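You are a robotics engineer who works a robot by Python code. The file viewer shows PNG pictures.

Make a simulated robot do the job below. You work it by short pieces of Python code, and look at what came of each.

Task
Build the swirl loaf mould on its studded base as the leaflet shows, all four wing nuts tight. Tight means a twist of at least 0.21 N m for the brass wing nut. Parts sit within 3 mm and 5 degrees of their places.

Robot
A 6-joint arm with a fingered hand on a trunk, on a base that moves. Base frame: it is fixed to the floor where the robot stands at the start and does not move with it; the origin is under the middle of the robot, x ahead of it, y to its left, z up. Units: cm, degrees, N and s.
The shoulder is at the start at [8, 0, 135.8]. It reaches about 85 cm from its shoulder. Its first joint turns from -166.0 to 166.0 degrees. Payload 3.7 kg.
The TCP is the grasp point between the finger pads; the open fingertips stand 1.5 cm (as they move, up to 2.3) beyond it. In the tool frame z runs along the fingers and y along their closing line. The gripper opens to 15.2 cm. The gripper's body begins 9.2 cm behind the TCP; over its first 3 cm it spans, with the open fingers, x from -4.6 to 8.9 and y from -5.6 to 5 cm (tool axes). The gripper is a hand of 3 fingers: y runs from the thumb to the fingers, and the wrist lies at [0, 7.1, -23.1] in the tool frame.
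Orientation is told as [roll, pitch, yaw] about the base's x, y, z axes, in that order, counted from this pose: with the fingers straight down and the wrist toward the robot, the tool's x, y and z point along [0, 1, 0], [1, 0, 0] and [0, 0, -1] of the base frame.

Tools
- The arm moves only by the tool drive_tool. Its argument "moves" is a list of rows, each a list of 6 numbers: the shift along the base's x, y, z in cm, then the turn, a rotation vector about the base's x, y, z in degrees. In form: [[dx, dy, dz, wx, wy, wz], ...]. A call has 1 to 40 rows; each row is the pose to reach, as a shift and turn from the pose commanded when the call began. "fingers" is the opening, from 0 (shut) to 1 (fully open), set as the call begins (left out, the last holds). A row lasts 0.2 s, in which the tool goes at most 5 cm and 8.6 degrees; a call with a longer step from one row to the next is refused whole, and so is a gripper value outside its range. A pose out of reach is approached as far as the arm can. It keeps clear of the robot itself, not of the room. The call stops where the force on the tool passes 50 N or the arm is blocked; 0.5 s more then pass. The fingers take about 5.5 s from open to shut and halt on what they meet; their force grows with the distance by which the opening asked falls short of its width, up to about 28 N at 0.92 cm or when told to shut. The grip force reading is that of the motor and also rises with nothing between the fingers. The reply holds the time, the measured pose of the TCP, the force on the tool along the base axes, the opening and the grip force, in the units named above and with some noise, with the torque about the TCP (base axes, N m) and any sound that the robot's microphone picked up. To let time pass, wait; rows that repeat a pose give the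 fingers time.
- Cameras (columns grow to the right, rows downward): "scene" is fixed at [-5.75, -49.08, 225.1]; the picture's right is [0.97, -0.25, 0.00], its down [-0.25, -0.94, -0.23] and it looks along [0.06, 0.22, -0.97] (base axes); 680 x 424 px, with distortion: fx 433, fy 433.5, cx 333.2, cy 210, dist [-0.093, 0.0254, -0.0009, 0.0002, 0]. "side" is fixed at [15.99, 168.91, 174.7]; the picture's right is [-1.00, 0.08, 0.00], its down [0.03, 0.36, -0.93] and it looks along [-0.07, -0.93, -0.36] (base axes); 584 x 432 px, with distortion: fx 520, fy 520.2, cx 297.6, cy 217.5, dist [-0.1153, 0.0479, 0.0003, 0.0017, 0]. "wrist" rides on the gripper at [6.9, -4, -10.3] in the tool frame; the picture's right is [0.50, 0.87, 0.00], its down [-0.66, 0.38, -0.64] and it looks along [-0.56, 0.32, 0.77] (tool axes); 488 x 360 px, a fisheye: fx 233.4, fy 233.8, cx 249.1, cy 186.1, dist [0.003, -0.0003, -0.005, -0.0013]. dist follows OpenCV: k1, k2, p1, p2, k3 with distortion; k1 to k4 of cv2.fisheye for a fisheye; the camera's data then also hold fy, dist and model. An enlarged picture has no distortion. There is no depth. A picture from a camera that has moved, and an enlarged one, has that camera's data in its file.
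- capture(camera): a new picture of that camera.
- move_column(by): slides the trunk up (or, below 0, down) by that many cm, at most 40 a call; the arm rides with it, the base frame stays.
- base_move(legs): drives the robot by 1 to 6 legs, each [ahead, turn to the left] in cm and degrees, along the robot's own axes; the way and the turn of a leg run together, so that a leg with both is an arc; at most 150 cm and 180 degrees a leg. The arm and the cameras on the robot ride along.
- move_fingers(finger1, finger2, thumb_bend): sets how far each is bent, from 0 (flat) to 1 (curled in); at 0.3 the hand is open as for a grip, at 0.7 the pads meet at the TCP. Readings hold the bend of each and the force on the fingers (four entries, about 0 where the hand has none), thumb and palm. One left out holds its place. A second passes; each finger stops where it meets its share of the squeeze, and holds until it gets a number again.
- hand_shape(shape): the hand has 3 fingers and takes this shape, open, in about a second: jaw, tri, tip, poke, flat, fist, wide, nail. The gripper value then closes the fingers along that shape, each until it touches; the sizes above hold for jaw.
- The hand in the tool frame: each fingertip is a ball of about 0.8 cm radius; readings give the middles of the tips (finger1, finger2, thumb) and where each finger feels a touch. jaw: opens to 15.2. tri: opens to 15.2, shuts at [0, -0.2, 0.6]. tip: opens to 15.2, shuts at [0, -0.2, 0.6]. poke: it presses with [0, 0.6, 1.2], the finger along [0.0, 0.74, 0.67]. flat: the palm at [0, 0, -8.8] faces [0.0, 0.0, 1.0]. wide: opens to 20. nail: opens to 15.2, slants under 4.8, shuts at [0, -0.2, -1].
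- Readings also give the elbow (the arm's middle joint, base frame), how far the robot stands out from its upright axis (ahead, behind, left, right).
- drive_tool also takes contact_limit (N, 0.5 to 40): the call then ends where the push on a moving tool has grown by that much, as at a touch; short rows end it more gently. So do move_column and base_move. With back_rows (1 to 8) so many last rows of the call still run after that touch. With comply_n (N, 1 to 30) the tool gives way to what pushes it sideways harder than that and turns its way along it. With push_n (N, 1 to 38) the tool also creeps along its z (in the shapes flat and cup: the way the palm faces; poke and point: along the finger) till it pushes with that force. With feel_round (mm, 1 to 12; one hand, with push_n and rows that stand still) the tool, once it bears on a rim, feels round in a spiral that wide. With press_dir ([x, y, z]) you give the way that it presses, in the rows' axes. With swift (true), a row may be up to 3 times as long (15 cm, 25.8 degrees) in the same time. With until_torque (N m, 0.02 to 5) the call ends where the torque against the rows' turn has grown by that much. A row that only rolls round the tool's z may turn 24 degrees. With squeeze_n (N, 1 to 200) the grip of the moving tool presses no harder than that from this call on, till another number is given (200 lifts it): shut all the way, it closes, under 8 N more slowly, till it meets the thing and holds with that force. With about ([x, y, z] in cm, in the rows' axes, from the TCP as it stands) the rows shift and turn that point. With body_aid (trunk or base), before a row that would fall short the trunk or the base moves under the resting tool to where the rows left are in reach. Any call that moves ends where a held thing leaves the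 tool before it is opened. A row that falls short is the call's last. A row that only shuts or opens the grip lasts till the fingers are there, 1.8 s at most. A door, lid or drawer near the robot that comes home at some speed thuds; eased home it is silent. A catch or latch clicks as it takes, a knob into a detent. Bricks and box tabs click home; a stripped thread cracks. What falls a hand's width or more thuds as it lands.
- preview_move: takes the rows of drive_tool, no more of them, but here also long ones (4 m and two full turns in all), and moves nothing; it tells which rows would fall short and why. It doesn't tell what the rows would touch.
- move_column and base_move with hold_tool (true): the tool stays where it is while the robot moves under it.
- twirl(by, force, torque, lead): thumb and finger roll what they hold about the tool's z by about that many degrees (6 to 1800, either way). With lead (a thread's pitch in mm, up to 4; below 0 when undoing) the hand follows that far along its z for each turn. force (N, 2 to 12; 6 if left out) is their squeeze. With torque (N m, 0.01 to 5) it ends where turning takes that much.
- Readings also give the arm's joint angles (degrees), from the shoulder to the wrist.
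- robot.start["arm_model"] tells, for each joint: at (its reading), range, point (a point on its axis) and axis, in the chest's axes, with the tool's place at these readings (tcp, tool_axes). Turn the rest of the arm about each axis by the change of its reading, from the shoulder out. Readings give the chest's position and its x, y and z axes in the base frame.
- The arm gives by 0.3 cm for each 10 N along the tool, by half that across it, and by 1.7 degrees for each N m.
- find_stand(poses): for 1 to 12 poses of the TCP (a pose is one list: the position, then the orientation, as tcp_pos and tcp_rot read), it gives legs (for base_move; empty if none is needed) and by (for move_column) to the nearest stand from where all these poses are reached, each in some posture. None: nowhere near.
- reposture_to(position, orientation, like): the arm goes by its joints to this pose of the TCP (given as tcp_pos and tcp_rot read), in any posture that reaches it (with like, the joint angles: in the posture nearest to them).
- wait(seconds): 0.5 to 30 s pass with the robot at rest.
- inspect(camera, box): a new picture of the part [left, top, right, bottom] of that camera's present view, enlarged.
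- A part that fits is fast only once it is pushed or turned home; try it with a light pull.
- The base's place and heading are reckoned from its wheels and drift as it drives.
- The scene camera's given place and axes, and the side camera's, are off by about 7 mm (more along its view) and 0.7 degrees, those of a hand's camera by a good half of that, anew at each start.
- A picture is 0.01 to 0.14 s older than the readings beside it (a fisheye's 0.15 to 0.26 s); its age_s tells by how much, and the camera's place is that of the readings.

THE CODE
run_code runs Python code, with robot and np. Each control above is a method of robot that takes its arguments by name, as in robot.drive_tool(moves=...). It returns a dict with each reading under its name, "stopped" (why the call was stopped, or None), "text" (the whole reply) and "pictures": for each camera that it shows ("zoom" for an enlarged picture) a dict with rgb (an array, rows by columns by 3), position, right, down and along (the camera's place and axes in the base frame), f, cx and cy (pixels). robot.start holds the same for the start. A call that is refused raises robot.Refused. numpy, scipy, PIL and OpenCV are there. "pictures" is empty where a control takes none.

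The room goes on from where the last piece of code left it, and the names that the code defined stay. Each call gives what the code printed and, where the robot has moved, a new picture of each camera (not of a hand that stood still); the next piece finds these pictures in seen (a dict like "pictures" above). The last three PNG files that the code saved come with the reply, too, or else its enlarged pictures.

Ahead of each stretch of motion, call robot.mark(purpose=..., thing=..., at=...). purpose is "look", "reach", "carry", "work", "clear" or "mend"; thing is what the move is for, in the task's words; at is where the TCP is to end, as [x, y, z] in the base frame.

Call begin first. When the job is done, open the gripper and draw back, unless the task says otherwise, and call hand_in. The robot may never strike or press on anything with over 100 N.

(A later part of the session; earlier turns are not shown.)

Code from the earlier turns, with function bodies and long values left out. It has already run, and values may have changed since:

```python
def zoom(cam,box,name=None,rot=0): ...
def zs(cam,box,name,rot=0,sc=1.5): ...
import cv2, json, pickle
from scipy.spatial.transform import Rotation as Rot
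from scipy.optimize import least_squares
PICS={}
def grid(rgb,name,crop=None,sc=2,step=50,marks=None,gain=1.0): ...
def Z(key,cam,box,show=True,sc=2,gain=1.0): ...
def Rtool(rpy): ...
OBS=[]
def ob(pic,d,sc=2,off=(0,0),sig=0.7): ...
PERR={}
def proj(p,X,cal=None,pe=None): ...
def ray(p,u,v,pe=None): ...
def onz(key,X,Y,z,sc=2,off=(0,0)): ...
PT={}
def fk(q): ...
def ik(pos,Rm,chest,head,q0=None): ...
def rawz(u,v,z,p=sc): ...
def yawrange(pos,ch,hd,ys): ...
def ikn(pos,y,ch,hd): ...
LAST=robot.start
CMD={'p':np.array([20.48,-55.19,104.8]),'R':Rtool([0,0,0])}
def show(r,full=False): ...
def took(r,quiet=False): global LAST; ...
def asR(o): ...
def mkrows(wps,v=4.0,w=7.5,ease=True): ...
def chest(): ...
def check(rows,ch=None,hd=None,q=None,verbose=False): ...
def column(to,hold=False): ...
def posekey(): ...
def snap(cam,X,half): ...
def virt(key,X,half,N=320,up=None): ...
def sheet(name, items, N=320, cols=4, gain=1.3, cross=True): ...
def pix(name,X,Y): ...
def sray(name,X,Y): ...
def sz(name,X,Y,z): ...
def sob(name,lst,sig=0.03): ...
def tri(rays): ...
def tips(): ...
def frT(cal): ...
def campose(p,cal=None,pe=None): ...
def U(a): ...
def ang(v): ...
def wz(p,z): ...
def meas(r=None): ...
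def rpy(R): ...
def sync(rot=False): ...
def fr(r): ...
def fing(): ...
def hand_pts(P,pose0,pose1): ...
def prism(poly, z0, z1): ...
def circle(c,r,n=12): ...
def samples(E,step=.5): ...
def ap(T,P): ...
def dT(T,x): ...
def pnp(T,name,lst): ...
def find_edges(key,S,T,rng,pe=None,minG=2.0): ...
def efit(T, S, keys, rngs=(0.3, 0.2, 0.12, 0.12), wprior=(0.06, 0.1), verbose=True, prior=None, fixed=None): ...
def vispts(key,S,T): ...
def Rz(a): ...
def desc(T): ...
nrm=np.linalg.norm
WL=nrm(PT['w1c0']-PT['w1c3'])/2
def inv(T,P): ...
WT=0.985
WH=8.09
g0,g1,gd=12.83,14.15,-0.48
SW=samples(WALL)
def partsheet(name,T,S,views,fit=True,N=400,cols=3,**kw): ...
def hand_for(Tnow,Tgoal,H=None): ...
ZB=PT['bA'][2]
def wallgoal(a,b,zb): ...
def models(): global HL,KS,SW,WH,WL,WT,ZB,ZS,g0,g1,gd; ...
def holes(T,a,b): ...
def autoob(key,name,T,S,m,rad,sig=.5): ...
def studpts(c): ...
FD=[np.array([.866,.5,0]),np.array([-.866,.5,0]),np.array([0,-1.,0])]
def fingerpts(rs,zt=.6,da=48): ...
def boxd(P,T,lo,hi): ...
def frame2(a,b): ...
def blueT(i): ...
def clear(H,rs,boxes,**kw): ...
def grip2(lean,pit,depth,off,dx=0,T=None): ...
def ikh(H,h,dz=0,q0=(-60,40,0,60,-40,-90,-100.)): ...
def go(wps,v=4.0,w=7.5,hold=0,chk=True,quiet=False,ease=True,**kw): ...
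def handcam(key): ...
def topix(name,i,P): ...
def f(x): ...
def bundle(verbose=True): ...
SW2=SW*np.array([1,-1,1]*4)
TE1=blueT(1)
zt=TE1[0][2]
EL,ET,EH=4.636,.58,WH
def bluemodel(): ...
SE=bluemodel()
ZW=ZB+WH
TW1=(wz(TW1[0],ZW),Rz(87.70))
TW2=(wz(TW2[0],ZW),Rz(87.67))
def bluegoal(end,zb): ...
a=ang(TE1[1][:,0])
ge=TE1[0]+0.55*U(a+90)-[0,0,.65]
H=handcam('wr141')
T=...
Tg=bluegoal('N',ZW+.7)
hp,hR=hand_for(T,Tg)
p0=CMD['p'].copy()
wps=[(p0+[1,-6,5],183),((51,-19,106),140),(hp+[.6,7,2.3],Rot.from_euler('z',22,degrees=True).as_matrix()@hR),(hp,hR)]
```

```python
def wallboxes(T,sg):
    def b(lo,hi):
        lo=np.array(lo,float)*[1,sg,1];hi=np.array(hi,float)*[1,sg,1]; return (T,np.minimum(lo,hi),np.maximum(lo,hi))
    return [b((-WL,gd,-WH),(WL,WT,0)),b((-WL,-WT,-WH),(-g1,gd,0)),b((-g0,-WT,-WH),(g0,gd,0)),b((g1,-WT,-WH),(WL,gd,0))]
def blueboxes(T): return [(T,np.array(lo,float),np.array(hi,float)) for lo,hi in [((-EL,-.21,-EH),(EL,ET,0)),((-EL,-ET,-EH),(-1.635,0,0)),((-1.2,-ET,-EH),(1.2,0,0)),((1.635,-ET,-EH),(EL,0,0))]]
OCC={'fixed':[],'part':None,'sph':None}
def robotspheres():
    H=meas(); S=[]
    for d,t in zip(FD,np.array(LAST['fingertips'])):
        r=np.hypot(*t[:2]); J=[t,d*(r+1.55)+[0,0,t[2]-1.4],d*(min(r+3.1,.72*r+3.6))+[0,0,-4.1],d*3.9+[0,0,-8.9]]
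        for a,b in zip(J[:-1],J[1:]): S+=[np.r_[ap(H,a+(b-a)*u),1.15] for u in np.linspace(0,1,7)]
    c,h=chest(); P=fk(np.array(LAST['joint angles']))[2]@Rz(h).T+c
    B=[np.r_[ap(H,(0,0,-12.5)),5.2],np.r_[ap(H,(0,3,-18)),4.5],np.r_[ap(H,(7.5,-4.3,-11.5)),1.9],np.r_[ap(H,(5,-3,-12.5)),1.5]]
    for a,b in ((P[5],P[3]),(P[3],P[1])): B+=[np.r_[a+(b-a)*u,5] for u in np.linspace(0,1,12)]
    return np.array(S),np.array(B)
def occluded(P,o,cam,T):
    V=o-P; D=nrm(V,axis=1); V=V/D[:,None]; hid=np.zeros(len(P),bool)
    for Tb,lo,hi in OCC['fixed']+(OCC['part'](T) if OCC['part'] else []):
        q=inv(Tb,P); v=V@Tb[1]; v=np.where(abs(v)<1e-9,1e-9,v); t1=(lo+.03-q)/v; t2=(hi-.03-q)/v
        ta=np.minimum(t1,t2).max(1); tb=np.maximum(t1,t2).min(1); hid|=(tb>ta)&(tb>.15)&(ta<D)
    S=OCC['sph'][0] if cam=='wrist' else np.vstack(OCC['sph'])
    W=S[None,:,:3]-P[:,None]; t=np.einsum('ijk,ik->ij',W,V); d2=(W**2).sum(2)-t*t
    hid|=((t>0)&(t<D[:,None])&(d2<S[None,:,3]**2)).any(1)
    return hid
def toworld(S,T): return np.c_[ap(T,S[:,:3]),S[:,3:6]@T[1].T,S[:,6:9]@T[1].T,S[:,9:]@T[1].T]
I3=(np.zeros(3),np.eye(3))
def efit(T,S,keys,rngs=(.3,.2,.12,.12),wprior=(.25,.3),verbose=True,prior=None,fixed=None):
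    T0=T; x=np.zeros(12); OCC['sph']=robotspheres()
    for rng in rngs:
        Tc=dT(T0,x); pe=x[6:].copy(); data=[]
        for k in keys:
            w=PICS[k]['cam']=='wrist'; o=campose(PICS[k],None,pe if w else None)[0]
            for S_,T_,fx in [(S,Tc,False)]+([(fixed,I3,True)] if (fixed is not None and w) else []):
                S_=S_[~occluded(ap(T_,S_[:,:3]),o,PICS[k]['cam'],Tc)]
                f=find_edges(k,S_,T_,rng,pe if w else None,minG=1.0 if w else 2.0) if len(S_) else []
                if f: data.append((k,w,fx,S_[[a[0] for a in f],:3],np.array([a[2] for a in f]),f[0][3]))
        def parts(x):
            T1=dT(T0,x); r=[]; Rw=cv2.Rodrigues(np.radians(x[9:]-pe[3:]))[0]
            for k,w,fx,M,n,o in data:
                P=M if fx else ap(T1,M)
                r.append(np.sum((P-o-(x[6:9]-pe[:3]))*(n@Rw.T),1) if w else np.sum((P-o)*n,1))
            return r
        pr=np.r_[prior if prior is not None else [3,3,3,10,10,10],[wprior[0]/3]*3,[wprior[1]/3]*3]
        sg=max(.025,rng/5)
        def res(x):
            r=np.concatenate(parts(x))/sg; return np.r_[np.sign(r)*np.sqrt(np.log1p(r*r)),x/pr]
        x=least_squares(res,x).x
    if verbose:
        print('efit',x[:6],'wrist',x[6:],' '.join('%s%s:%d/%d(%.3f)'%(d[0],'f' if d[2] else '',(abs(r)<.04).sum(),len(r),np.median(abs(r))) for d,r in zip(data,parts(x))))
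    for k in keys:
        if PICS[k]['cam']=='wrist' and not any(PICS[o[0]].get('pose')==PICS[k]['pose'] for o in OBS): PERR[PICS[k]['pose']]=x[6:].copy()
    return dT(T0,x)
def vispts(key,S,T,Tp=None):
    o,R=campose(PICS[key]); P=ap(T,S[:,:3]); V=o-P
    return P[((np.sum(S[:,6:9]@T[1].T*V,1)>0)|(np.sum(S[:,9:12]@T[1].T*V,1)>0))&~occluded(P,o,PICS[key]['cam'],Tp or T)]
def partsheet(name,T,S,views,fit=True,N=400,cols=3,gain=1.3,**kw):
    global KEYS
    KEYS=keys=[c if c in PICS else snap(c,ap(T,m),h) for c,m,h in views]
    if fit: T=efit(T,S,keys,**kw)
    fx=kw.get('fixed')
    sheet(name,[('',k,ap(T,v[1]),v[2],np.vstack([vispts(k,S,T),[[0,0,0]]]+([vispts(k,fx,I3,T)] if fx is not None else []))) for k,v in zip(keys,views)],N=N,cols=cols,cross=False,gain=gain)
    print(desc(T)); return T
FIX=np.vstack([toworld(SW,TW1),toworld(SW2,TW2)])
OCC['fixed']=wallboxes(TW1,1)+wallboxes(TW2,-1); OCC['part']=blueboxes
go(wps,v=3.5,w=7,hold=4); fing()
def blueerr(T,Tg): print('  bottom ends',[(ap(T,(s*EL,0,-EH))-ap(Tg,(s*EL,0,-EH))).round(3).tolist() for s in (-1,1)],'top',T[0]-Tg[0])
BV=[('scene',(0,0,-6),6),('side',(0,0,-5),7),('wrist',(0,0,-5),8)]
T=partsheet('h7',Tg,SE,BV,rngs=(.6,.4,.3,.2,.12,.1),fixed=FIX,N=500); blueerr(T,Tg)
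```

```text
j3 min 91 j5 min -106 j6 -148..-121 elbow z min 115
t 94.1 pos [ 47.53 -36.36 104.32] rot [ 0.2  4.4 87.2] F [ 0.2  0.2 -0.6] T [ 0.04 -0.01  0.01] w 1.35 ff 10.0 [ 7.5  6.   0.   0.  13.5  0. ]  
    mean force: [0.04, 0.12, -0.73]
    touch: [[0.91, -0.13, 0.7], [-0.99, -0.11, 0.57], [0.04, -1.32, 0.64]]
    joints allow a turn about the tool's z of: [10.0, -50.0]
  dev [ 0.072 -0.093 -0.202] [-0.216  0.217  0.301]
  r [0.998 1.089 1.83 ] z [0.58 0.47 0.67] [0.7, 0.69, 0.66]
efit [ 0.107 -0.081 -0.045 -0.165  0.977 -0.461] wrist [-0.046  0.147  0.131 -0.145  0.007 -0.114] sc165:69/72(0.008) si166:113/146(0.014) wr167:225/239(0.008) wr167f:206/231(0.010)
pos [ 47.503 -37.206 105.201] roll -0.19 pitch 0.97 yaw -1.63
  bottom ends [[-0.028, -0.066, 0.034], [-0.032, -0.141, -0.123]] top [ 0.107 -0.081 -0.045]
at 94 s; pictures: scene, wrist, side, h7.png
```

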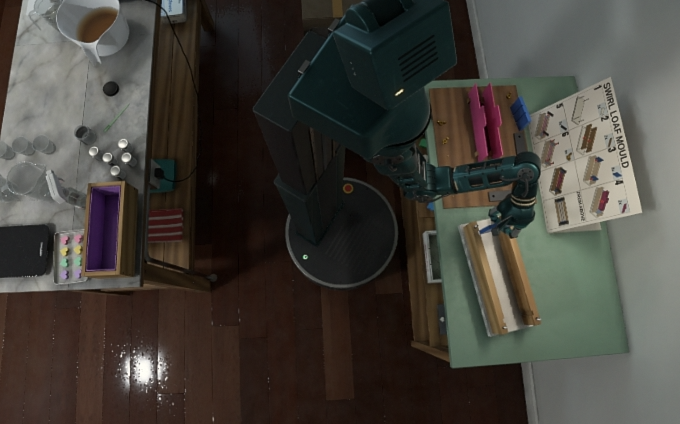

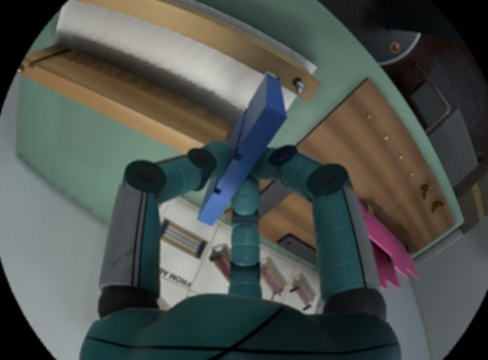

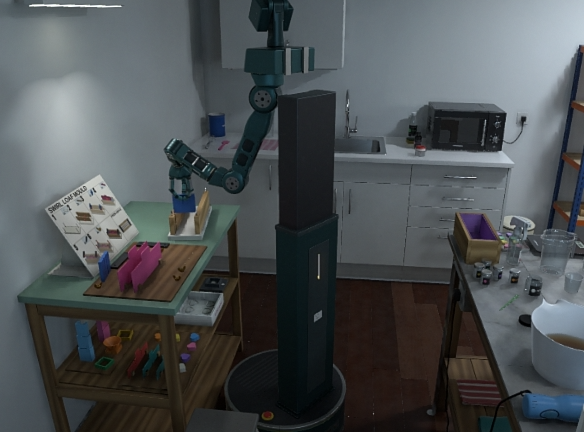

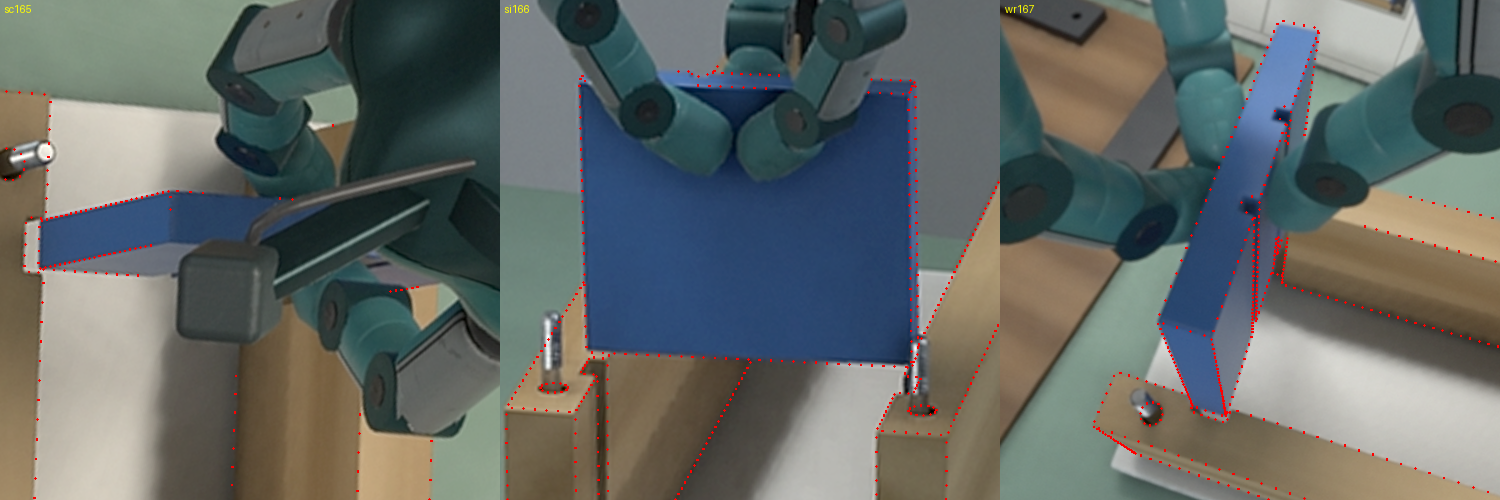

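```python
Tg=bluegoal('N',ZW+.25); hp,hR=hand_for(T,Tg)
go([(hp,hR)],v=.4,w=1,hold=3)
T=partsheet('h7',Tg,SE,BV,rngs=(.3,.2,.12,.1),fixed=FIX,N=400); blueerr(T,Tg)
```

```text
j3 min 108 j5 min -106 j6 -121..-121 elbow z min 115
t 95.6 pos [ 47.5  -36.28 103.94] rot [-0.8  3.9 87.9] F [-0.6 -0.2 -0.3] T [0.02 0.01 0.03] w 1.35 ff 9.9 [ 7.5  6.   0.   0.  13.5  0. ]  
    mean force: [-0.1, -0.01, -0.69]
    touch: [[0.85, -0.11, 0.61], [-1.0, -0.06, 0.59], [0.14, -1.3, 0.61]]
    joints allow a turn about the tool's z of: [20.0, -50.0]
  dev [ 0.09  -0.072 -0.153] [-0.016  0.224  0.584]
efit [-0.013  0.051  0.081  0.113  0.161  0.343] wrist [-0.06   0.2    0.077 -0.172  0.016 -0.096] sc168:69/72(0.011) si169:111/145(0.015) wr170:226/239(0.008) wr170f:199/223(0.007)
pos [ 47.383 -37.075 104.878] roll 0.11 pitch 0.16 yaw -0.83
  bottom ends [[-0.036, 0.039, 0.095], [-0.035, 0.095, 0.068]] top [-0.013  0.051  0.081]
at 96 s; pictures: scene, wrist, side, h7.png
```

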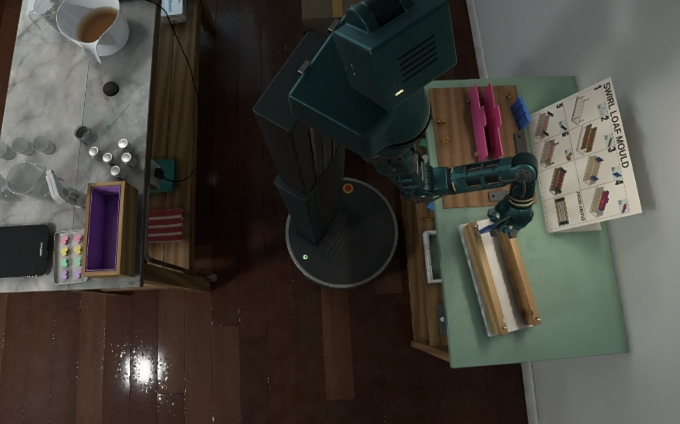

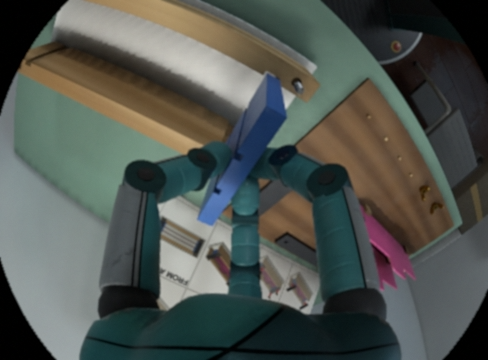

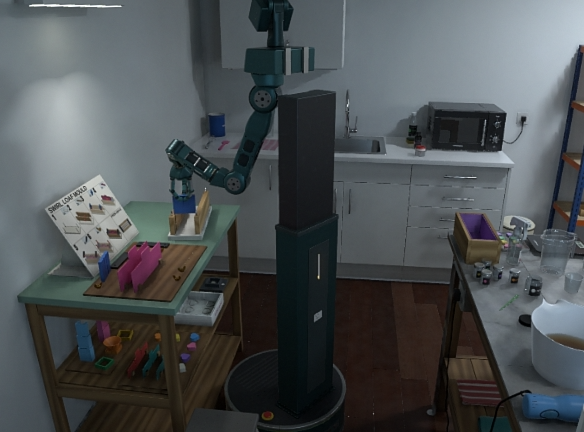

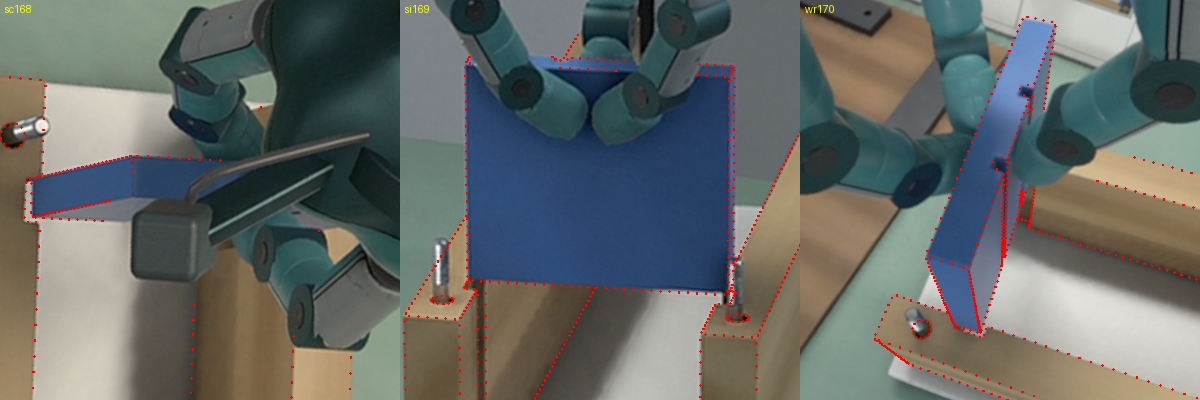

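```python
def col(by,**kw):
    z0=LAST['chest position'][2]; r=took(robot.move_column(by=round(float(by),2),**kw))
    if r['stopped']: sync()
    else: CMD['p']=CMD['p']+[0,0,round(float(by),2)]
    return r
Tg=bluegoal('N',ZW+.2); hp,hR=hand_for(T,Tg)
go([(hp,hR)],v=.4,w=1,hold=2)
T=partsheet('h6',Tg,SE,BV,rngs=(.3,.2,.12,.1),fixed=FIX,N=400); blueerr(T,Tg)
e=np.array([(ap(T,(s*EL,0,-EH))-ap(Tg,(s*EL,0,-EH)))[:2] for s in (-1,1)])
if abs(e).max()<.075:
    z0=meas()[0][2]; col(-1.5,contact_limit=2.5)
    if not LAST['stopped']: col(-(T[0][2]-ZW)+1.5-.05,contact_limit=3)
    Tg=(T[0]+[0,0,meas()[0][2]-z0],Tg[1]); fing()
    T=partsheet('h7',Tg,SE,[('scene',(0,0,-2),6),('side',(0,0,-3),7),('wrist',(0,0,-2),8)],rngs=(.4,.3,.2,.12,.1),fixed=FIX,N=400); blueerr(T,bluegoal('N',ZB))
```

```text
j3 min 108 j5 min -105 j6 -120..-120 elbow z min 115
t 96.7 pos [ 47.37 -36.38 103.9 ] rot [-0.8  3.9 87.4] F [ 0.3  0.6 -1.7] T [0.03 0.01 0.01] w 1.35 ff 9.5 [ 7.5  6.   0.1  0.  13.5  0. ]  
    mean force: [0.13, -0.17, -1.09]
    touch: [[0.87, -0.15, 0.7], [-1.06, -0.08, 0.56], [0.03, -1.29, 0.59]]
    joints allow a turn about the tool's z of: [20.0, -50.0]
  dev [ 0.035 -0.059 -0.089] [0.074 0.375 0.428]
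efit [-0.001  0.052  0.012  0.124  0.17  -0.159] wrist [-0.056  0.222  0.057 -0.205  0.001 -0.167] sc171:69/72(0.010) si172:112/144(0.018) wr173:223/240(0.009) wr173f:194/215(0.008)
pos [ 47.395 -37.074 104.759] roll 0.12 pitch 0.17 yaw -1.33
  bottom ends [[-0.024, 0.082, 0.026], [-0.025, 0.056, -0.002]] top [-0.001  0.052  0.012]
at 97 s; pictures: scene, wrist, side, h6.png
```

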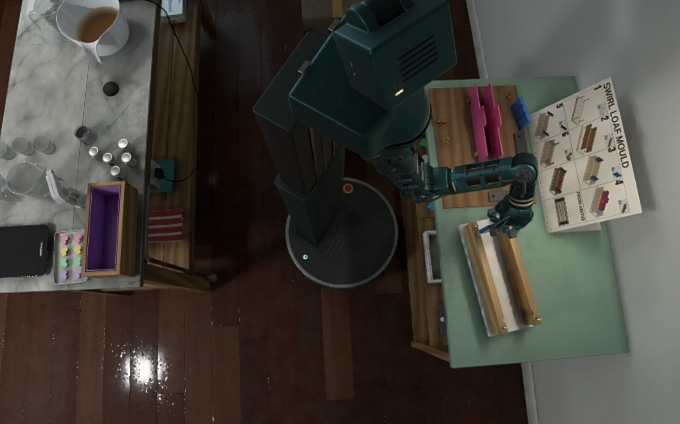

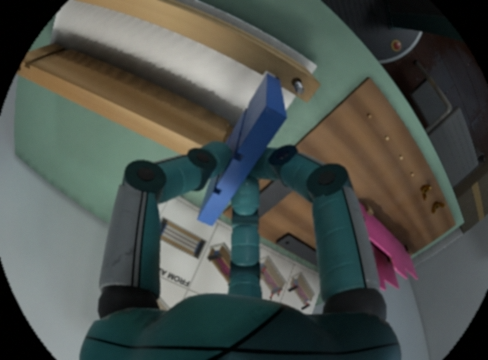

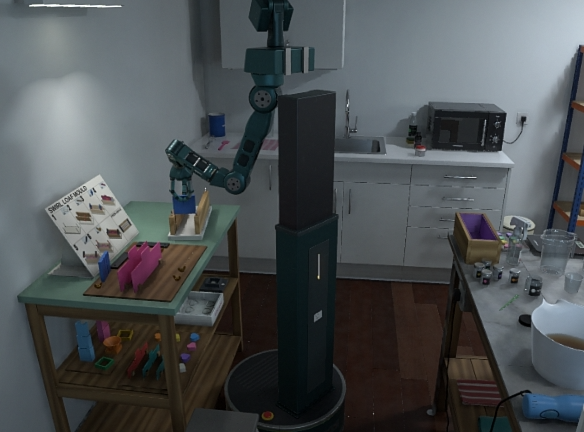

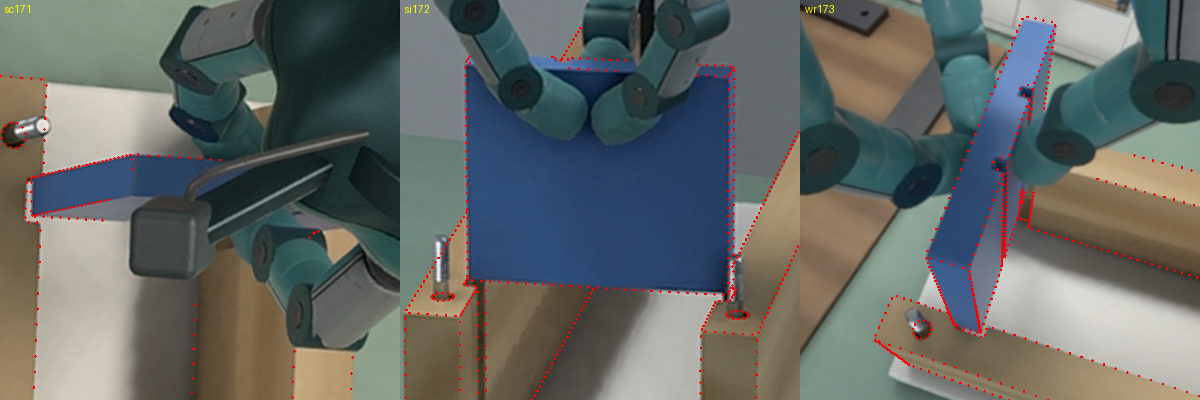

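```python
go([(CMD['p']+[0.01,-.08,-.05],None)],v=.4,w=1,hold=1)
z0=meas()[0][2]; col(-1.5,contact_limit=2.5)
Tg=(T[0]+[0,-.05,meas()[0][2]-z0-.05],Tg[1]); fing()
T=partsheet('h7',Tg,SE,BV,rngs=(.4,.3,.2,.12,.1),fixed=FIX,N=400); blueerr(T,bluegoal('N',ZW))
```

```text
j3 min 108 j5 min -105 j6 -120..-120 elbow z min 115
t 97.6 pos [ 47.43 -36.33 103.86] rot [-0.8  3.9 87.4] F [ 0.2  0.1 -0.1] T [-0.01 -0.01  0.01] w 1.35 ff 9.9 [ 7.4  5.9  0.   0.  13.5  0. ]  
    touch: [[0.81, -0.12, 0.73], [-0.98, -0.05, 0.47], [0.05, -1.33, 0.57]]
    joints allow a turn about the tool's z of: [20.0, -50.0]
  dev [ 0.052 -0.017 -0.08 ] [0.074 0.387 0.45 ]
t 99.3 pos [ 47.44 -36.44 102.4 ] rot [-0.8  3.9 87.4] F [-0.7  0.9 -0.4] T [ 0.   -0.02  0.  ] w 1.35 ff 10.1 [ 7.5  6.   0.   0.  13.5  0.1]  
    touch: [[0.88, -0.04, 0.71], [-1.05, -0.09, 0.6], [0.02, -1.33, 0.67]]
  r [0.998 1.088 1.83 ] z [0.58 0.45 0.67] [0.7, 0.7, 0.66]
efit [-0.043 -0.032  0.01   0.123  0.012 -0.144] wrist [-0.015  0.142 -0.024 -0.115  0.063 -0.124] sc174:55/57(0.011) si175:97/126(0.012) wr176:214/230(0.010) wr176f:186/204(0.008)
pos [ 47.352 -37.156 103.236] roll 0.12 pitch 0.01 yaw -1.32
  bottom ends [[-0.045, -0.001, -1.309], [-0.045, -0.025, -1.312]] top [-0.043 -0.03  -1.311]
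at 99 s; pictures: scene, wrist, side, h7.png
```

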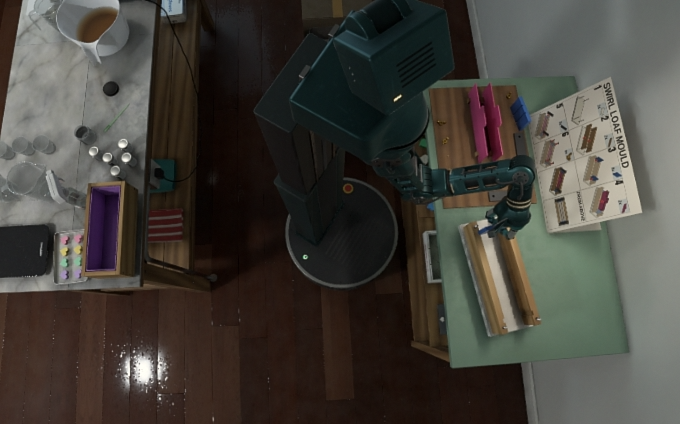

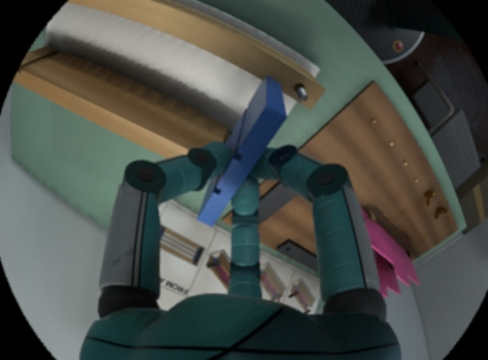

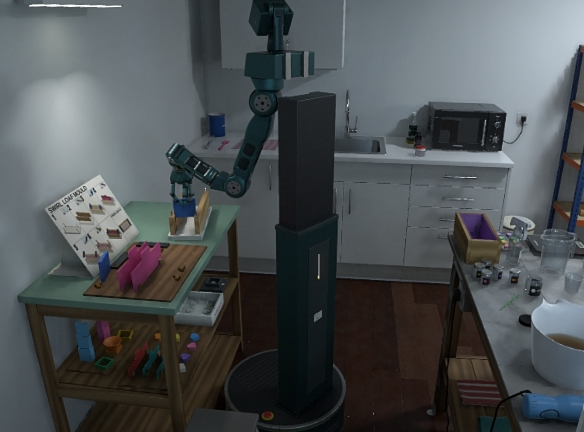

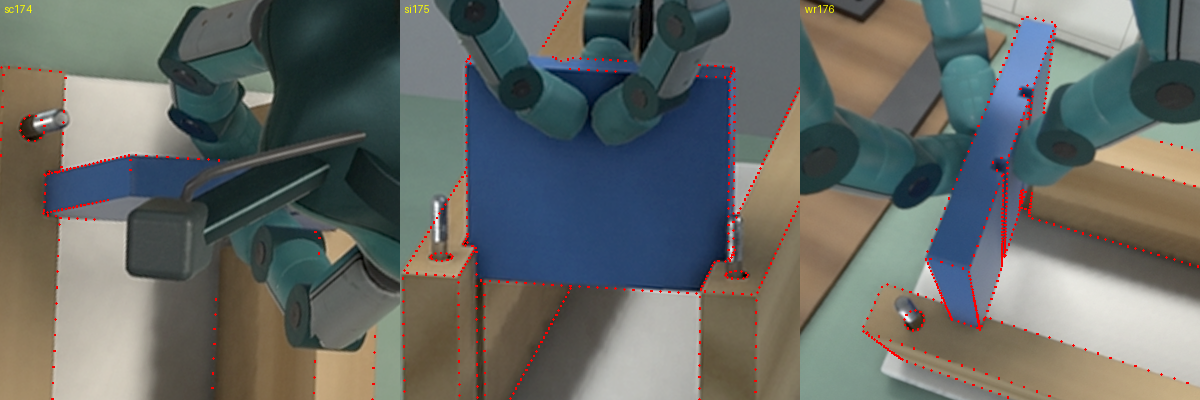

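```python
z0=meas()[0][2]; col(-(T[0][2]-ZW)-.1,contact_limit=4)
Tg=(T[0]+[0,0,meas()[0][2]-z0],Tg[1]); fing()
BV2=[('scene',(0,0,-2),6),('side',(0,0,-3),7),('wrist',(0,0,-2),8)]
T=partsheet('h7',Tg,SE,BV2,rngs=(.4,.3,.2,.12,.1),fixed=FIX,N=400); blueerr(T,bluegoal('N',ZB))
if abs(T[0][2]-ZW)<.15:
    robot.mark(purpose='clear',thing='first blue end plate',at=(CMD['p']+[0,0,6]).tolist())
    took(robot.move_fingers(finger1=0.665,finger2=0.665,thumb_bend=0.605)); fing()
```

```text
t 104.4 pos [ 47.49 -36.4   95.57] rot [-0.9  4.  87.5] F [0.7 0.1 0.5] T [-0.01  0.    0.  ] w 1.36 ff 10.3 [ 7.4  6.5  0.1  0.  13.9  0. ]  
    touch: [[0.94, -0.04, 0.6], [-0.98, 0.04, 0.59], [0.02, -1.26, 0.64]]
  r [0.998 1.088 1.83 ] z [0.58 0.45 0.67] [0.7, 0.7, 0.66]
efit [ 0.039  0.035  0.093 -0.114 -0.337 -0.17 ] wrist [-0.094  0.077  0.05  -0.132 -0.024 -0.047] sc177:9/10(0.018) si178:50/61(0.026) wr179:149/171(0.015) wr179f:190/201(0.007)
pos [ 47.391 -37.121  96.511] roll -0.11 pitch -0.34 yaw -1.34
  bottom ends [[0.043, 0.002, -0.007], [0.043, -0.025, 0.048]] top [-0.004  0.005  0.021]
t 105.5 pos [ 47.49 -36.4   95.43] rot [-0.7  4.  87.4] F [-0.3 -0.2 -0.6] T [ 0.01 -0.04 -0.01] w 2.38 ff 0.4 [0.1 0.2 0.1 0.  0.  0. ]  
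    mean force: [0.34, 0.06, 0.2]
  r [1.64  1.637 2.77 ] z [0.56 0.55 0.58] [0.66, 0.66, 0.6]
at 106 s; pictures: scene, wrist, side, h7.png
```

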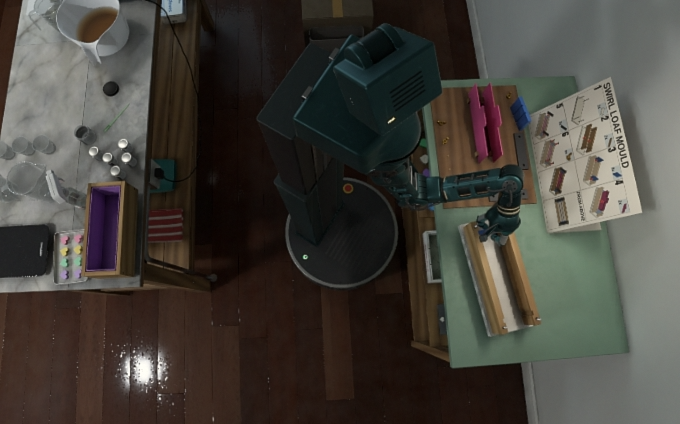

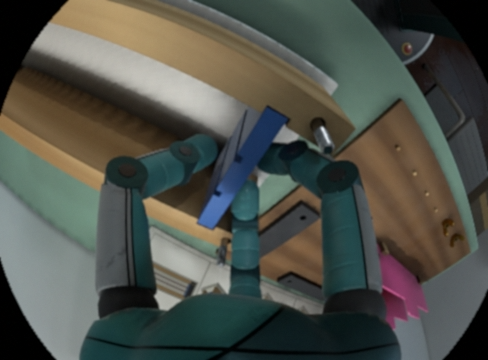

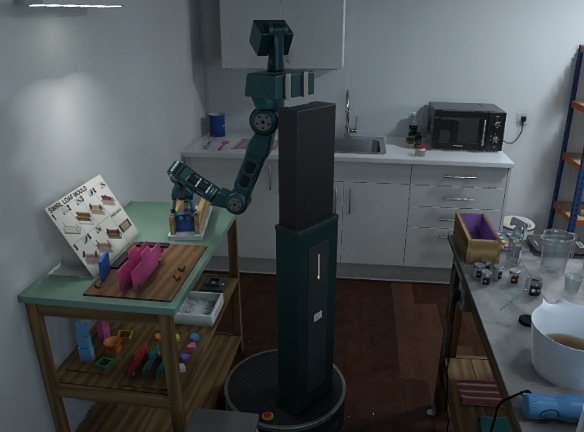

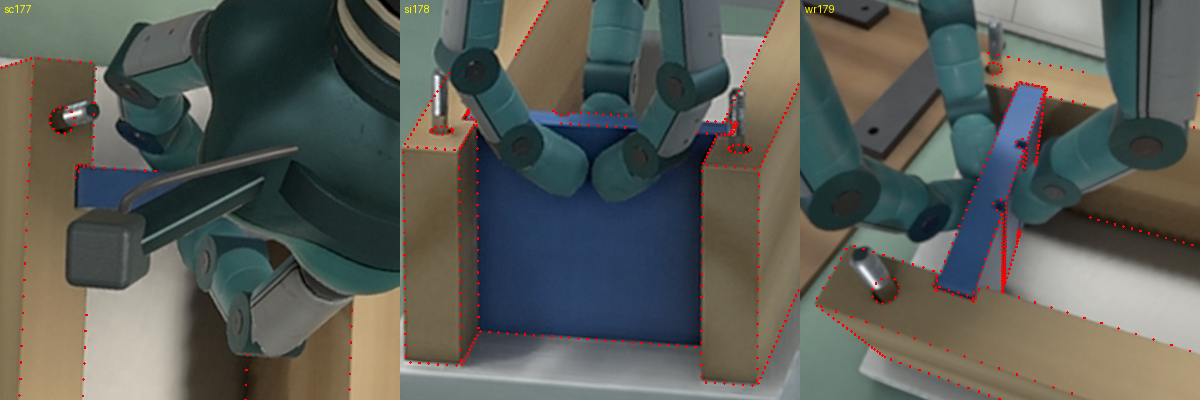

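```python
TEN=T
TE2=blueT(2); TE2=(TE2[0],TE2[1]@Rz(180)); a=ang(TE2[1][:,0]); print(desc(TE2))
psi=(a-90)%360; ge=TE2[0]+0.64*U(psi)-[0,0,.65]
p0=CMD['p'].copy(); R_=CMD['R'].copy()
robot.mark(purpose='reach',thing='second blue end plate',at=ge.tolist())
go([(p0+[0,0,3.2],R_),(p0+[1.5,1.5,6],99),((62,-18,102),140),(ge+[-1,-1,5.5],psi-4),(ge+[0,0,3]+.3*U(psi),psi)],hold=4)
sheet('h8',[(n,'wrist',PT[n],2.5) for n in ['e2c0','e2c1','e2c2','e2c3','n4','r2a','p2n','p2s']])
```

```text
pos [72.813 -1.016 94.697] roll 0.00 pitch 0.00 yaw -90.31
  j3 min 46 j5 min -112 j6 -158..-123 elbow z min 107
t 109.9 pos [71.86 -0.96 96.97] rot [   0.1    0.3 -180.1] F [ 0.2 -0.2  0.2] T [0. 0. 0.] w 2.3 ff 0.0 [0.1 0.  0.  0.  0.1 0. ]  
    mean force: [0.29, 0.04, -0.09]
    joints allow a turn about the tool's z of: [30.0, -10.0]
  dev [-0.049  0.032 -0.107] [-0.116 -0.324  0.285]
at 110 s; pictures: scene, wrist, side, h8.png
```

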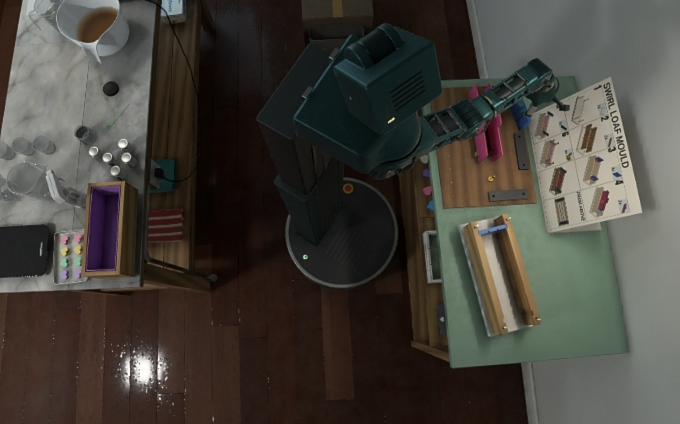

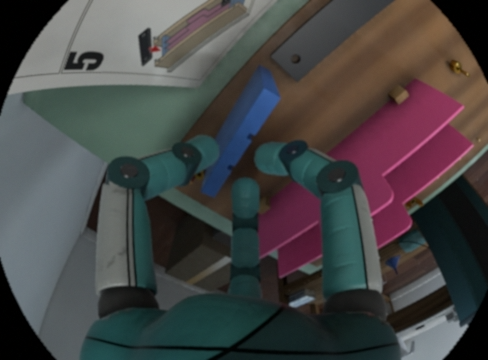

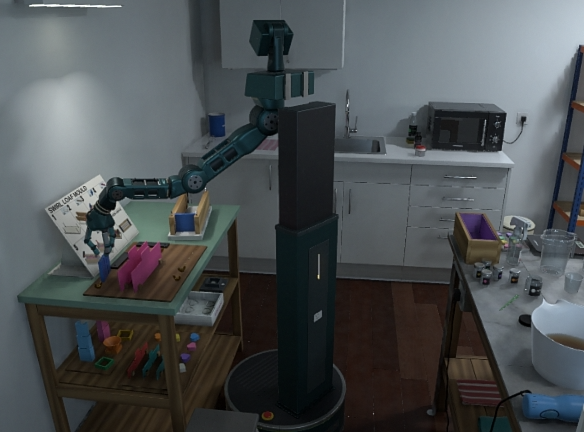

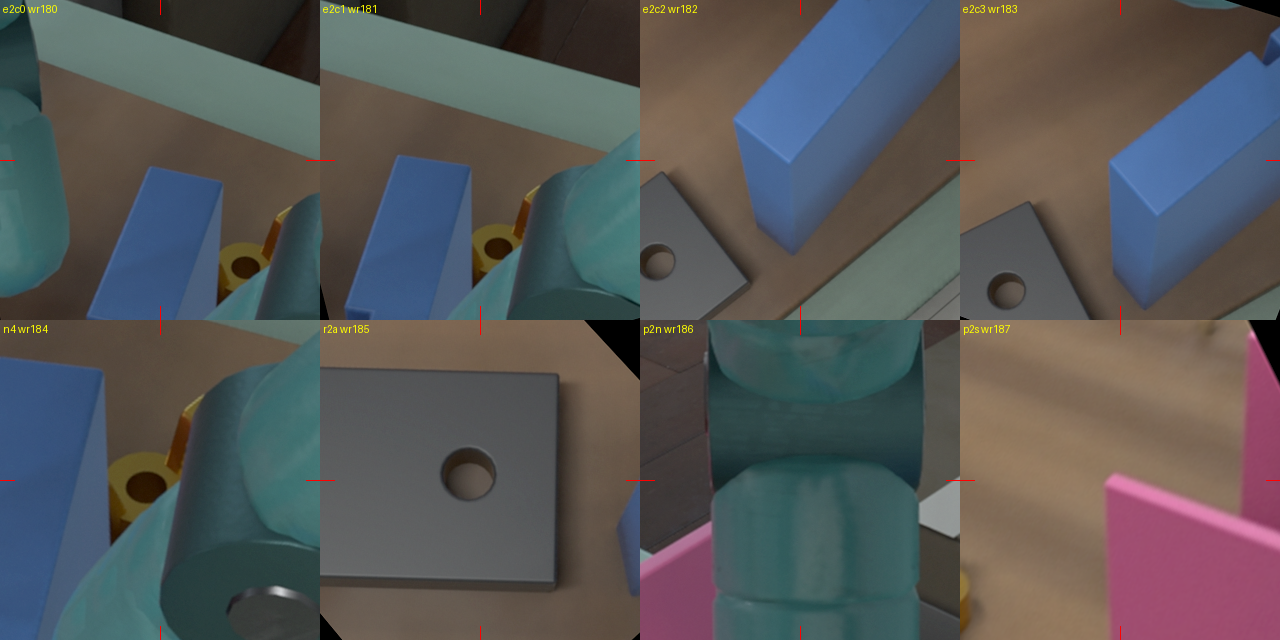

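```python
sob('h8',[('e2c0',149,167),('e2c1',471,166),('e2c2',790,164),('e2c3',1109,162),('n4',146,487),('r2a',468.5,474),('p2s',1109,480)])
bundle(); models(); ZW=ZB+WH; EH=WH; SW2=SW*np.array([1,-1,1]*4)
FLAT=[1,1,.001,.001,.001,3]
def flat(T,z): return (wz(T[0],z),Rz(ang(T[1][:,0])))
def survey(blue=()):
    global TW1,TW2,TEN,TES,FIX
    OCC['part']=None
    ks=[snap('scene',(ap(TW1,(x,0,0))+ap(TW2,(x,0,0)))/2,8) for x in (-12,12)]
    TW1=efit(flat(TW1,ZW),SW,ks,rngs=(.25,.15,.1,.1),prior=FLAT); TW2=efit(flat(TW2,ZW),SW2,ks,rngs=(.25,.15,.1,.1),prior=FLAT)
    holes(TW1,'A','C');holes(TW2,'B','D')
    F=[toworld(SW,TW1),toworld(SW2,TW2)]; O=wallboxes(TW1,1)+wallboxes(TW2,-1)
    if 'N' in blue: TEN=efit(flat(TEN,ZW),SE,ks[1:],rngs=(.2,.15,.1,.1),prior=FLAT); F.append(toworld(SE,TEN)); O+=blueboxes(TEN); print(desc(TEN))
    if 'S' in blue: TES=efit(flat(TES,ZW),SE,ks[:1],rngs=(.2,.15,.1,.1),prior=FLAT); F.append(toworld(SE,TES)); O+=blueboxes(TES); print(desc(TES))
    FIX=np.vstack(F); OCC['fixed']=O
    sheet('sv',[('',k,(ap(TW1,(x,0,0))+ap(TW2,(x,0,0)))/2,7,vispts(k,FIX,I3)) for k,x in zip(ks,(-12,12))],N=600,cols=2,cross=False)
survey('N'); OCC['part']=blueboxes
TE2=blueT(2); TE2=(TE2[0],TE2[1]@Rz(180)); a=ang(TE2[1][:,0]); psi=(a-90)%360; ge=TE2[0]+0.64*U(psi)-[0,0,.7]
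H=handcam('wr183'); hp,hR=hand_for(H,(ge,Rtool([0,0,psi])))
go([(hp+[0,0,1]+.25*U(psi),hR),(hp,hR)],v=1.2,hold=2); print(meas()[0]-ge)
took(robot.move_fingers(finger1=0.71,finger2=0.71,thumb_bend=0.71)); fing()
T=partsheet('h7',TE2,SE,[('scene',(0,0,-4),6),('side',(0,0,-3),6),('wrist',(0,0,-3),7)],rngs=(.6,.4,.3,.2,.12,.1))
```

```text
cost 50.29003605227017 313 AC 30.669469104417896
scene [ 0.348 -0.104 -0.075  0.078 -0.266 -0.177] [0.173 0.185 0.191 0.065 0.073 0.096]
side [ 0.129 -0.337 -1.076 -0.226 -0.014 -0.12 ] [0.369 0.192 0.333 0.042 0.09  0.064]
wrist [ 0.272 -0.01  -1.056 -0.169 -0.219  0.087] [0.034 0.077 0.094 0.07  0.071 0.072]
fr [-0.143 -0.013  0.012 -0.003  0.008 -0.171] [0.096 0.107 0.029 0.029 0.03  0.102]
P0 [ 0.038 -0.002  0.024 -0.044 -0.017  0.002]
P109.90 [ 0.051  0.071  0.029  0.019 -0.029 -0.077]
P21.40 [ 0.168  0.034 -0.041 -0.026 -0.066  0.066]
P24.20 [-0.009 -0.225  0.164 -0.156  0.074  0.122]
P34.10 [ 0.001 -0.003  0.013 -0.007 -0.006  0.002]
P38.40 [-0.028  0.075 -0.082  0.012  0.031  0.122]
P5.30 [-0.111  0.039  0.27   0.002  0.137 -0.482]
P55.10 [ 0.009 -0.097 -0.005 -0.047  0.02  -0.049]
P84.80 [-0.078 -0.053 -0.009 -0.04   0.039  0.006]
efit [-0.03  -0.021 -0.    -0.    -0.    -0.039] wrist [0. 0. 0. 0. 0. 0.] sc188:144/155(0.008) sc189:133/135(0.010)
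efit [ 0.008 -0.03   0.     0.    -0.     0.05 ] wrist [0. 0. 0. 0. 0. 0.] sc188:166/185(0.017) sc189:147/175(0.009)
  hole-stud N [ -0.108  -0.081 -10.196] S [ -0.097  -0.081 -10.196]
  hole-stud N [ -0.064   0.108 -10.197] S [ -0.023   0.106 -10.202]
efit [-0.011 -0.045 -0.    -0.    -0.     0.221] wrist [0. 0. 0. 0. 0. 0.] sc189:191/201(0.010)
pos [ 47.38  -37.166  96.505] roll -0.00 pitch -0.00 yaw -1.12
  j3 min 34 j5 min -57 j6 -157..-155 elbow z min 121
t 111.0 pos [72.13 -1.26 94.09] rot [ -0.1  -0.2 180. ] F [ 0.6 -0.9 -0.4] T [ 0.    0.01 -0.01] w 2.3 ff 0.0 [0.1 0.1 0.  0.  0.  0. ]  
    mean force: [0.11, 0.57, -0.46]
    joints allow a turn about the tool's z of: [20.0, -10.0]
  dev [-0.021 -0.179 -0.022] [-0.008 -0.069  0.573]
[-0.057 -0.129  0.017]
t 112.3 pos [72.17 -1.14 94.11] rot [ -0.1  -0.1 180. ] F [ 0.8 -0.2  0.9] T [ 0.01 -0.09  0.01] w 1.09 ff 6.6 [3.4 3.5 0.  0.1 6.8 0. ]  
    mean force: [0.12, -0.02, 0.3]
    touch: [[0.74, -0.1, 0.74], [-0.71, -0.13, 0.72], [0.04, -1.41, 1.0]]
  r [0.921 0.958 2.011] z [0.66 0.67 1.11] [0.69, 0.7, 0.68]
efit [ 0.31   0.024  0.092  0.106  2.099 -0.117] wrist [ 0.045  0.001  0.097  0.071 -0.017  0.074] sc190:137/154(0.010) si191:196/222(0.013) wr192:155/164(0.009)
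pos [73.106 -1.061 94.801] roll -2.10 pitch 0.09 yaw -90.41
at 112 s; pictures: scene, wrist, side, sv.png, h7.png
```

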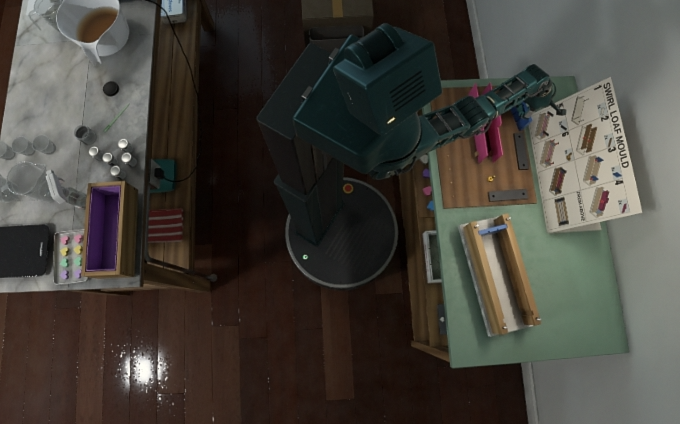

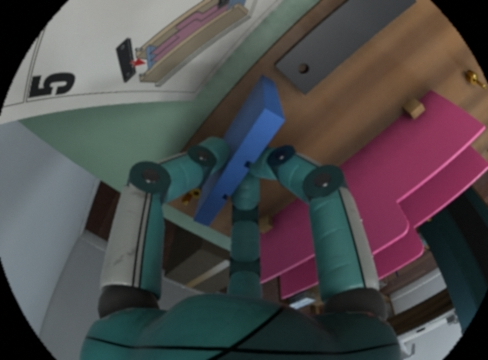

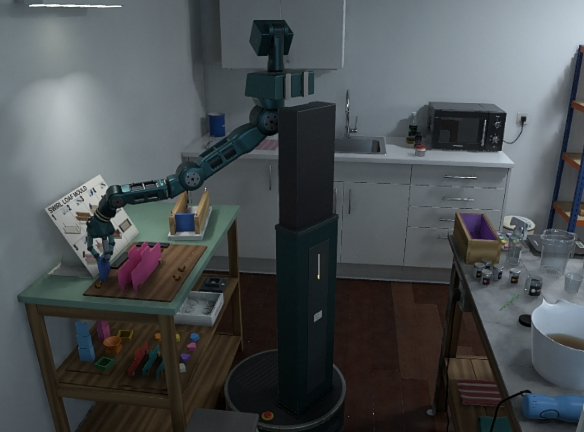

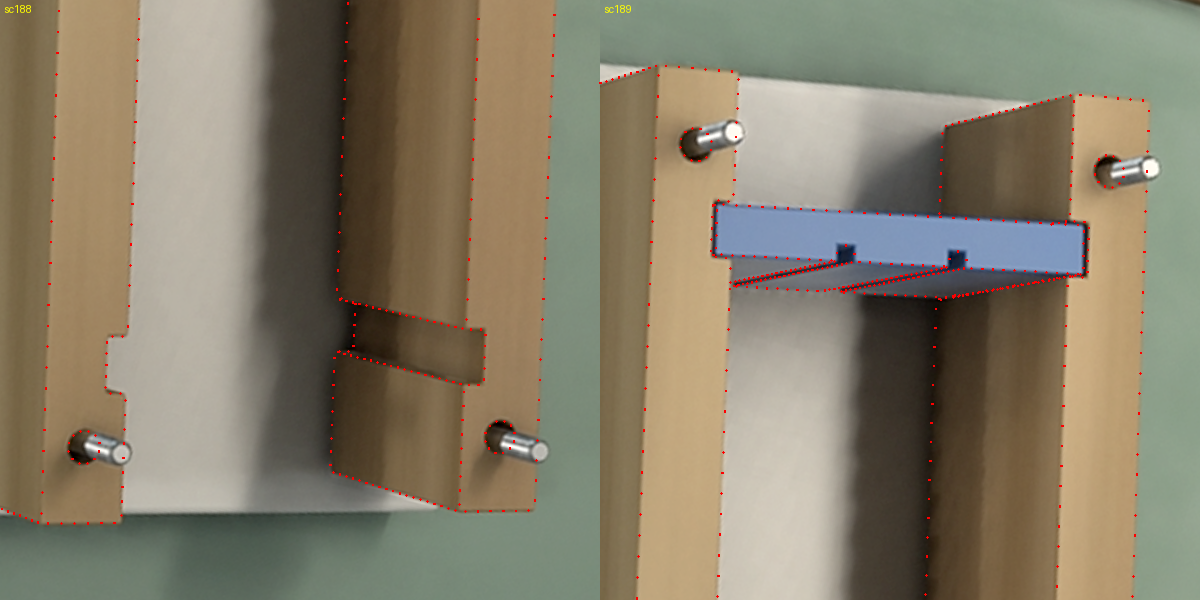

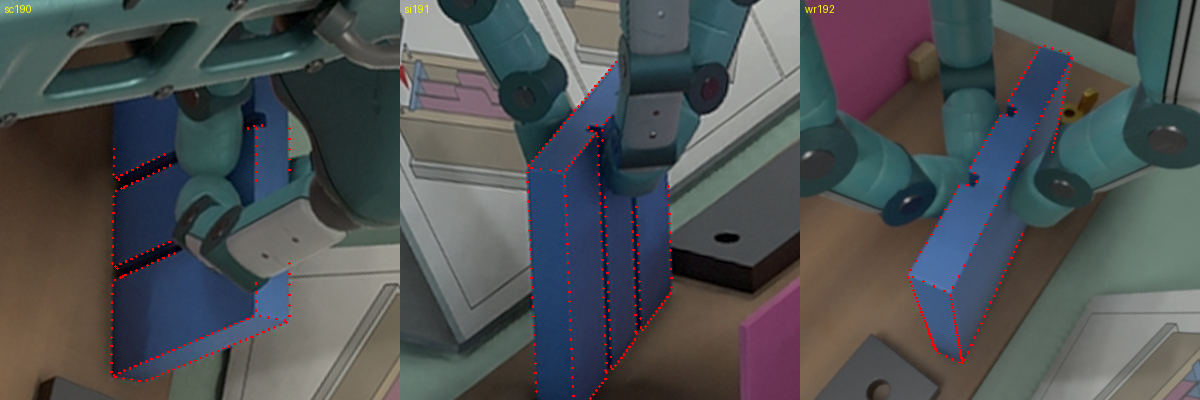

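```python
robot.mark(purpose='carry',thing='second blue end plate',at=[46.3,-63.1,95.8])
col(5); fing()
T=partsheet('h6',(T[0]+[0,0,5],T[1]),SE,[('scene',(0,0,-4),6),('side',(0,0,-3),6),('wrist',(0,0,-3),7)],rngs=(1,.6,.4,.3,.2,.12,.1))
assert abs(T[0][2]-99.8)<.4
Tg=bluegoal('S',ZW+.7); hp,hR=hand_for(T,Tg); print(hp,rpy(hR))
p0=CMD['p'].copy()
go([(p0+[-1,-4,6],172),((58,-32,108),132),(hp+[1.2,7,2.8],Rz(10)@hR),(hp,hR)],v=3.5,w=7,hold=4); fing()
T=partsheet('h7',Tg,SE,BV,rngs=(.6,.4,.3,.2,.12,.1),fixed=FIX,N=400); blueerr(T,Tg)
```

```text
t 113.5 pos [72.02 -1.2  99.05] rot [ -0.1  -0.3 180. ] F [ 0.  -0.5 -1.5] T [ 0.01 -0.01  0.03] w 0.99 ff 10.5 [ 5.3  5.5  0.1  0.  10.   0.1]  
    touch: [[0.73, -0.15, 0.53], [-0.71, -0.09, 0.77], [0.01, -1.41, 0.88]]
  r [0.821 0.881 1.88 ] z [0.66 0.6  1.03] [0.7, 0.7, 0.67]
efit [-0.022  0.065 -0.073 -0.299  1.587 -0.004] wrist [ 0.015  0.045  0.051  0.016 -0.044 -0.054] sc193:153/165(0.011) si194:208/225(0.011) wr195:153/162(0.007)
pos [73.084 -0.996 99.728] roll -3.68 pitch -0.22 yaw -90.41
[ 46.281 -63.072 104.516] [-0.304  3.388 88.619]
  j3 min 44 j5 min -98 j6 -156..-140 elbow z min 115
t 118.7 pos [ 46.2  -63.29 104.5 ] rot [ 0.   3.5 89.2] F [-0.2  0.1 -0.3] T [0.01 0.   0.  ] w 0.98 ff 10.3 [5.4 5.5 0.  0.1 9.9 0.1]  
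    mean force: [0.11, -0.17, -0.91]
    touch: [[0.62, -0.09, 0.53], [-0.68, -0.12, 0.72], [-0.02, -1.36, 0.93]]
    joints allow a turn about the tool's z of: [80.0, -30.0]
  dev [-0.028 -0.194 -0.018] [-0.087  0.389  0.476]
  r [0.821 0.881 1.88 ] z [0.66 0.6  1.03] [0.7, 0.7, 0.68]
efit [ 0.067 -0.18   0.122  0.515  0.286  0.062] wrist [-0.05  -0.074  0.237  0.069  0.137 -0.124] sc196:138/138(0.008) si197:172/213(0.017) wr198:149/165(0.014) wr198f:199/258(0.016)
pos [ 46.368 -64.171 105.38 ] roll -0.51 pitch -0.30 yaw 178.84
  bottom ends [[0.027, -0.103, 0.099], [0.027, -0.113, 0.147]] top [ 0.067 -0.18   0.122]
at 119 s; pictures: scene, wrist, side, h6.png, h7.png
```

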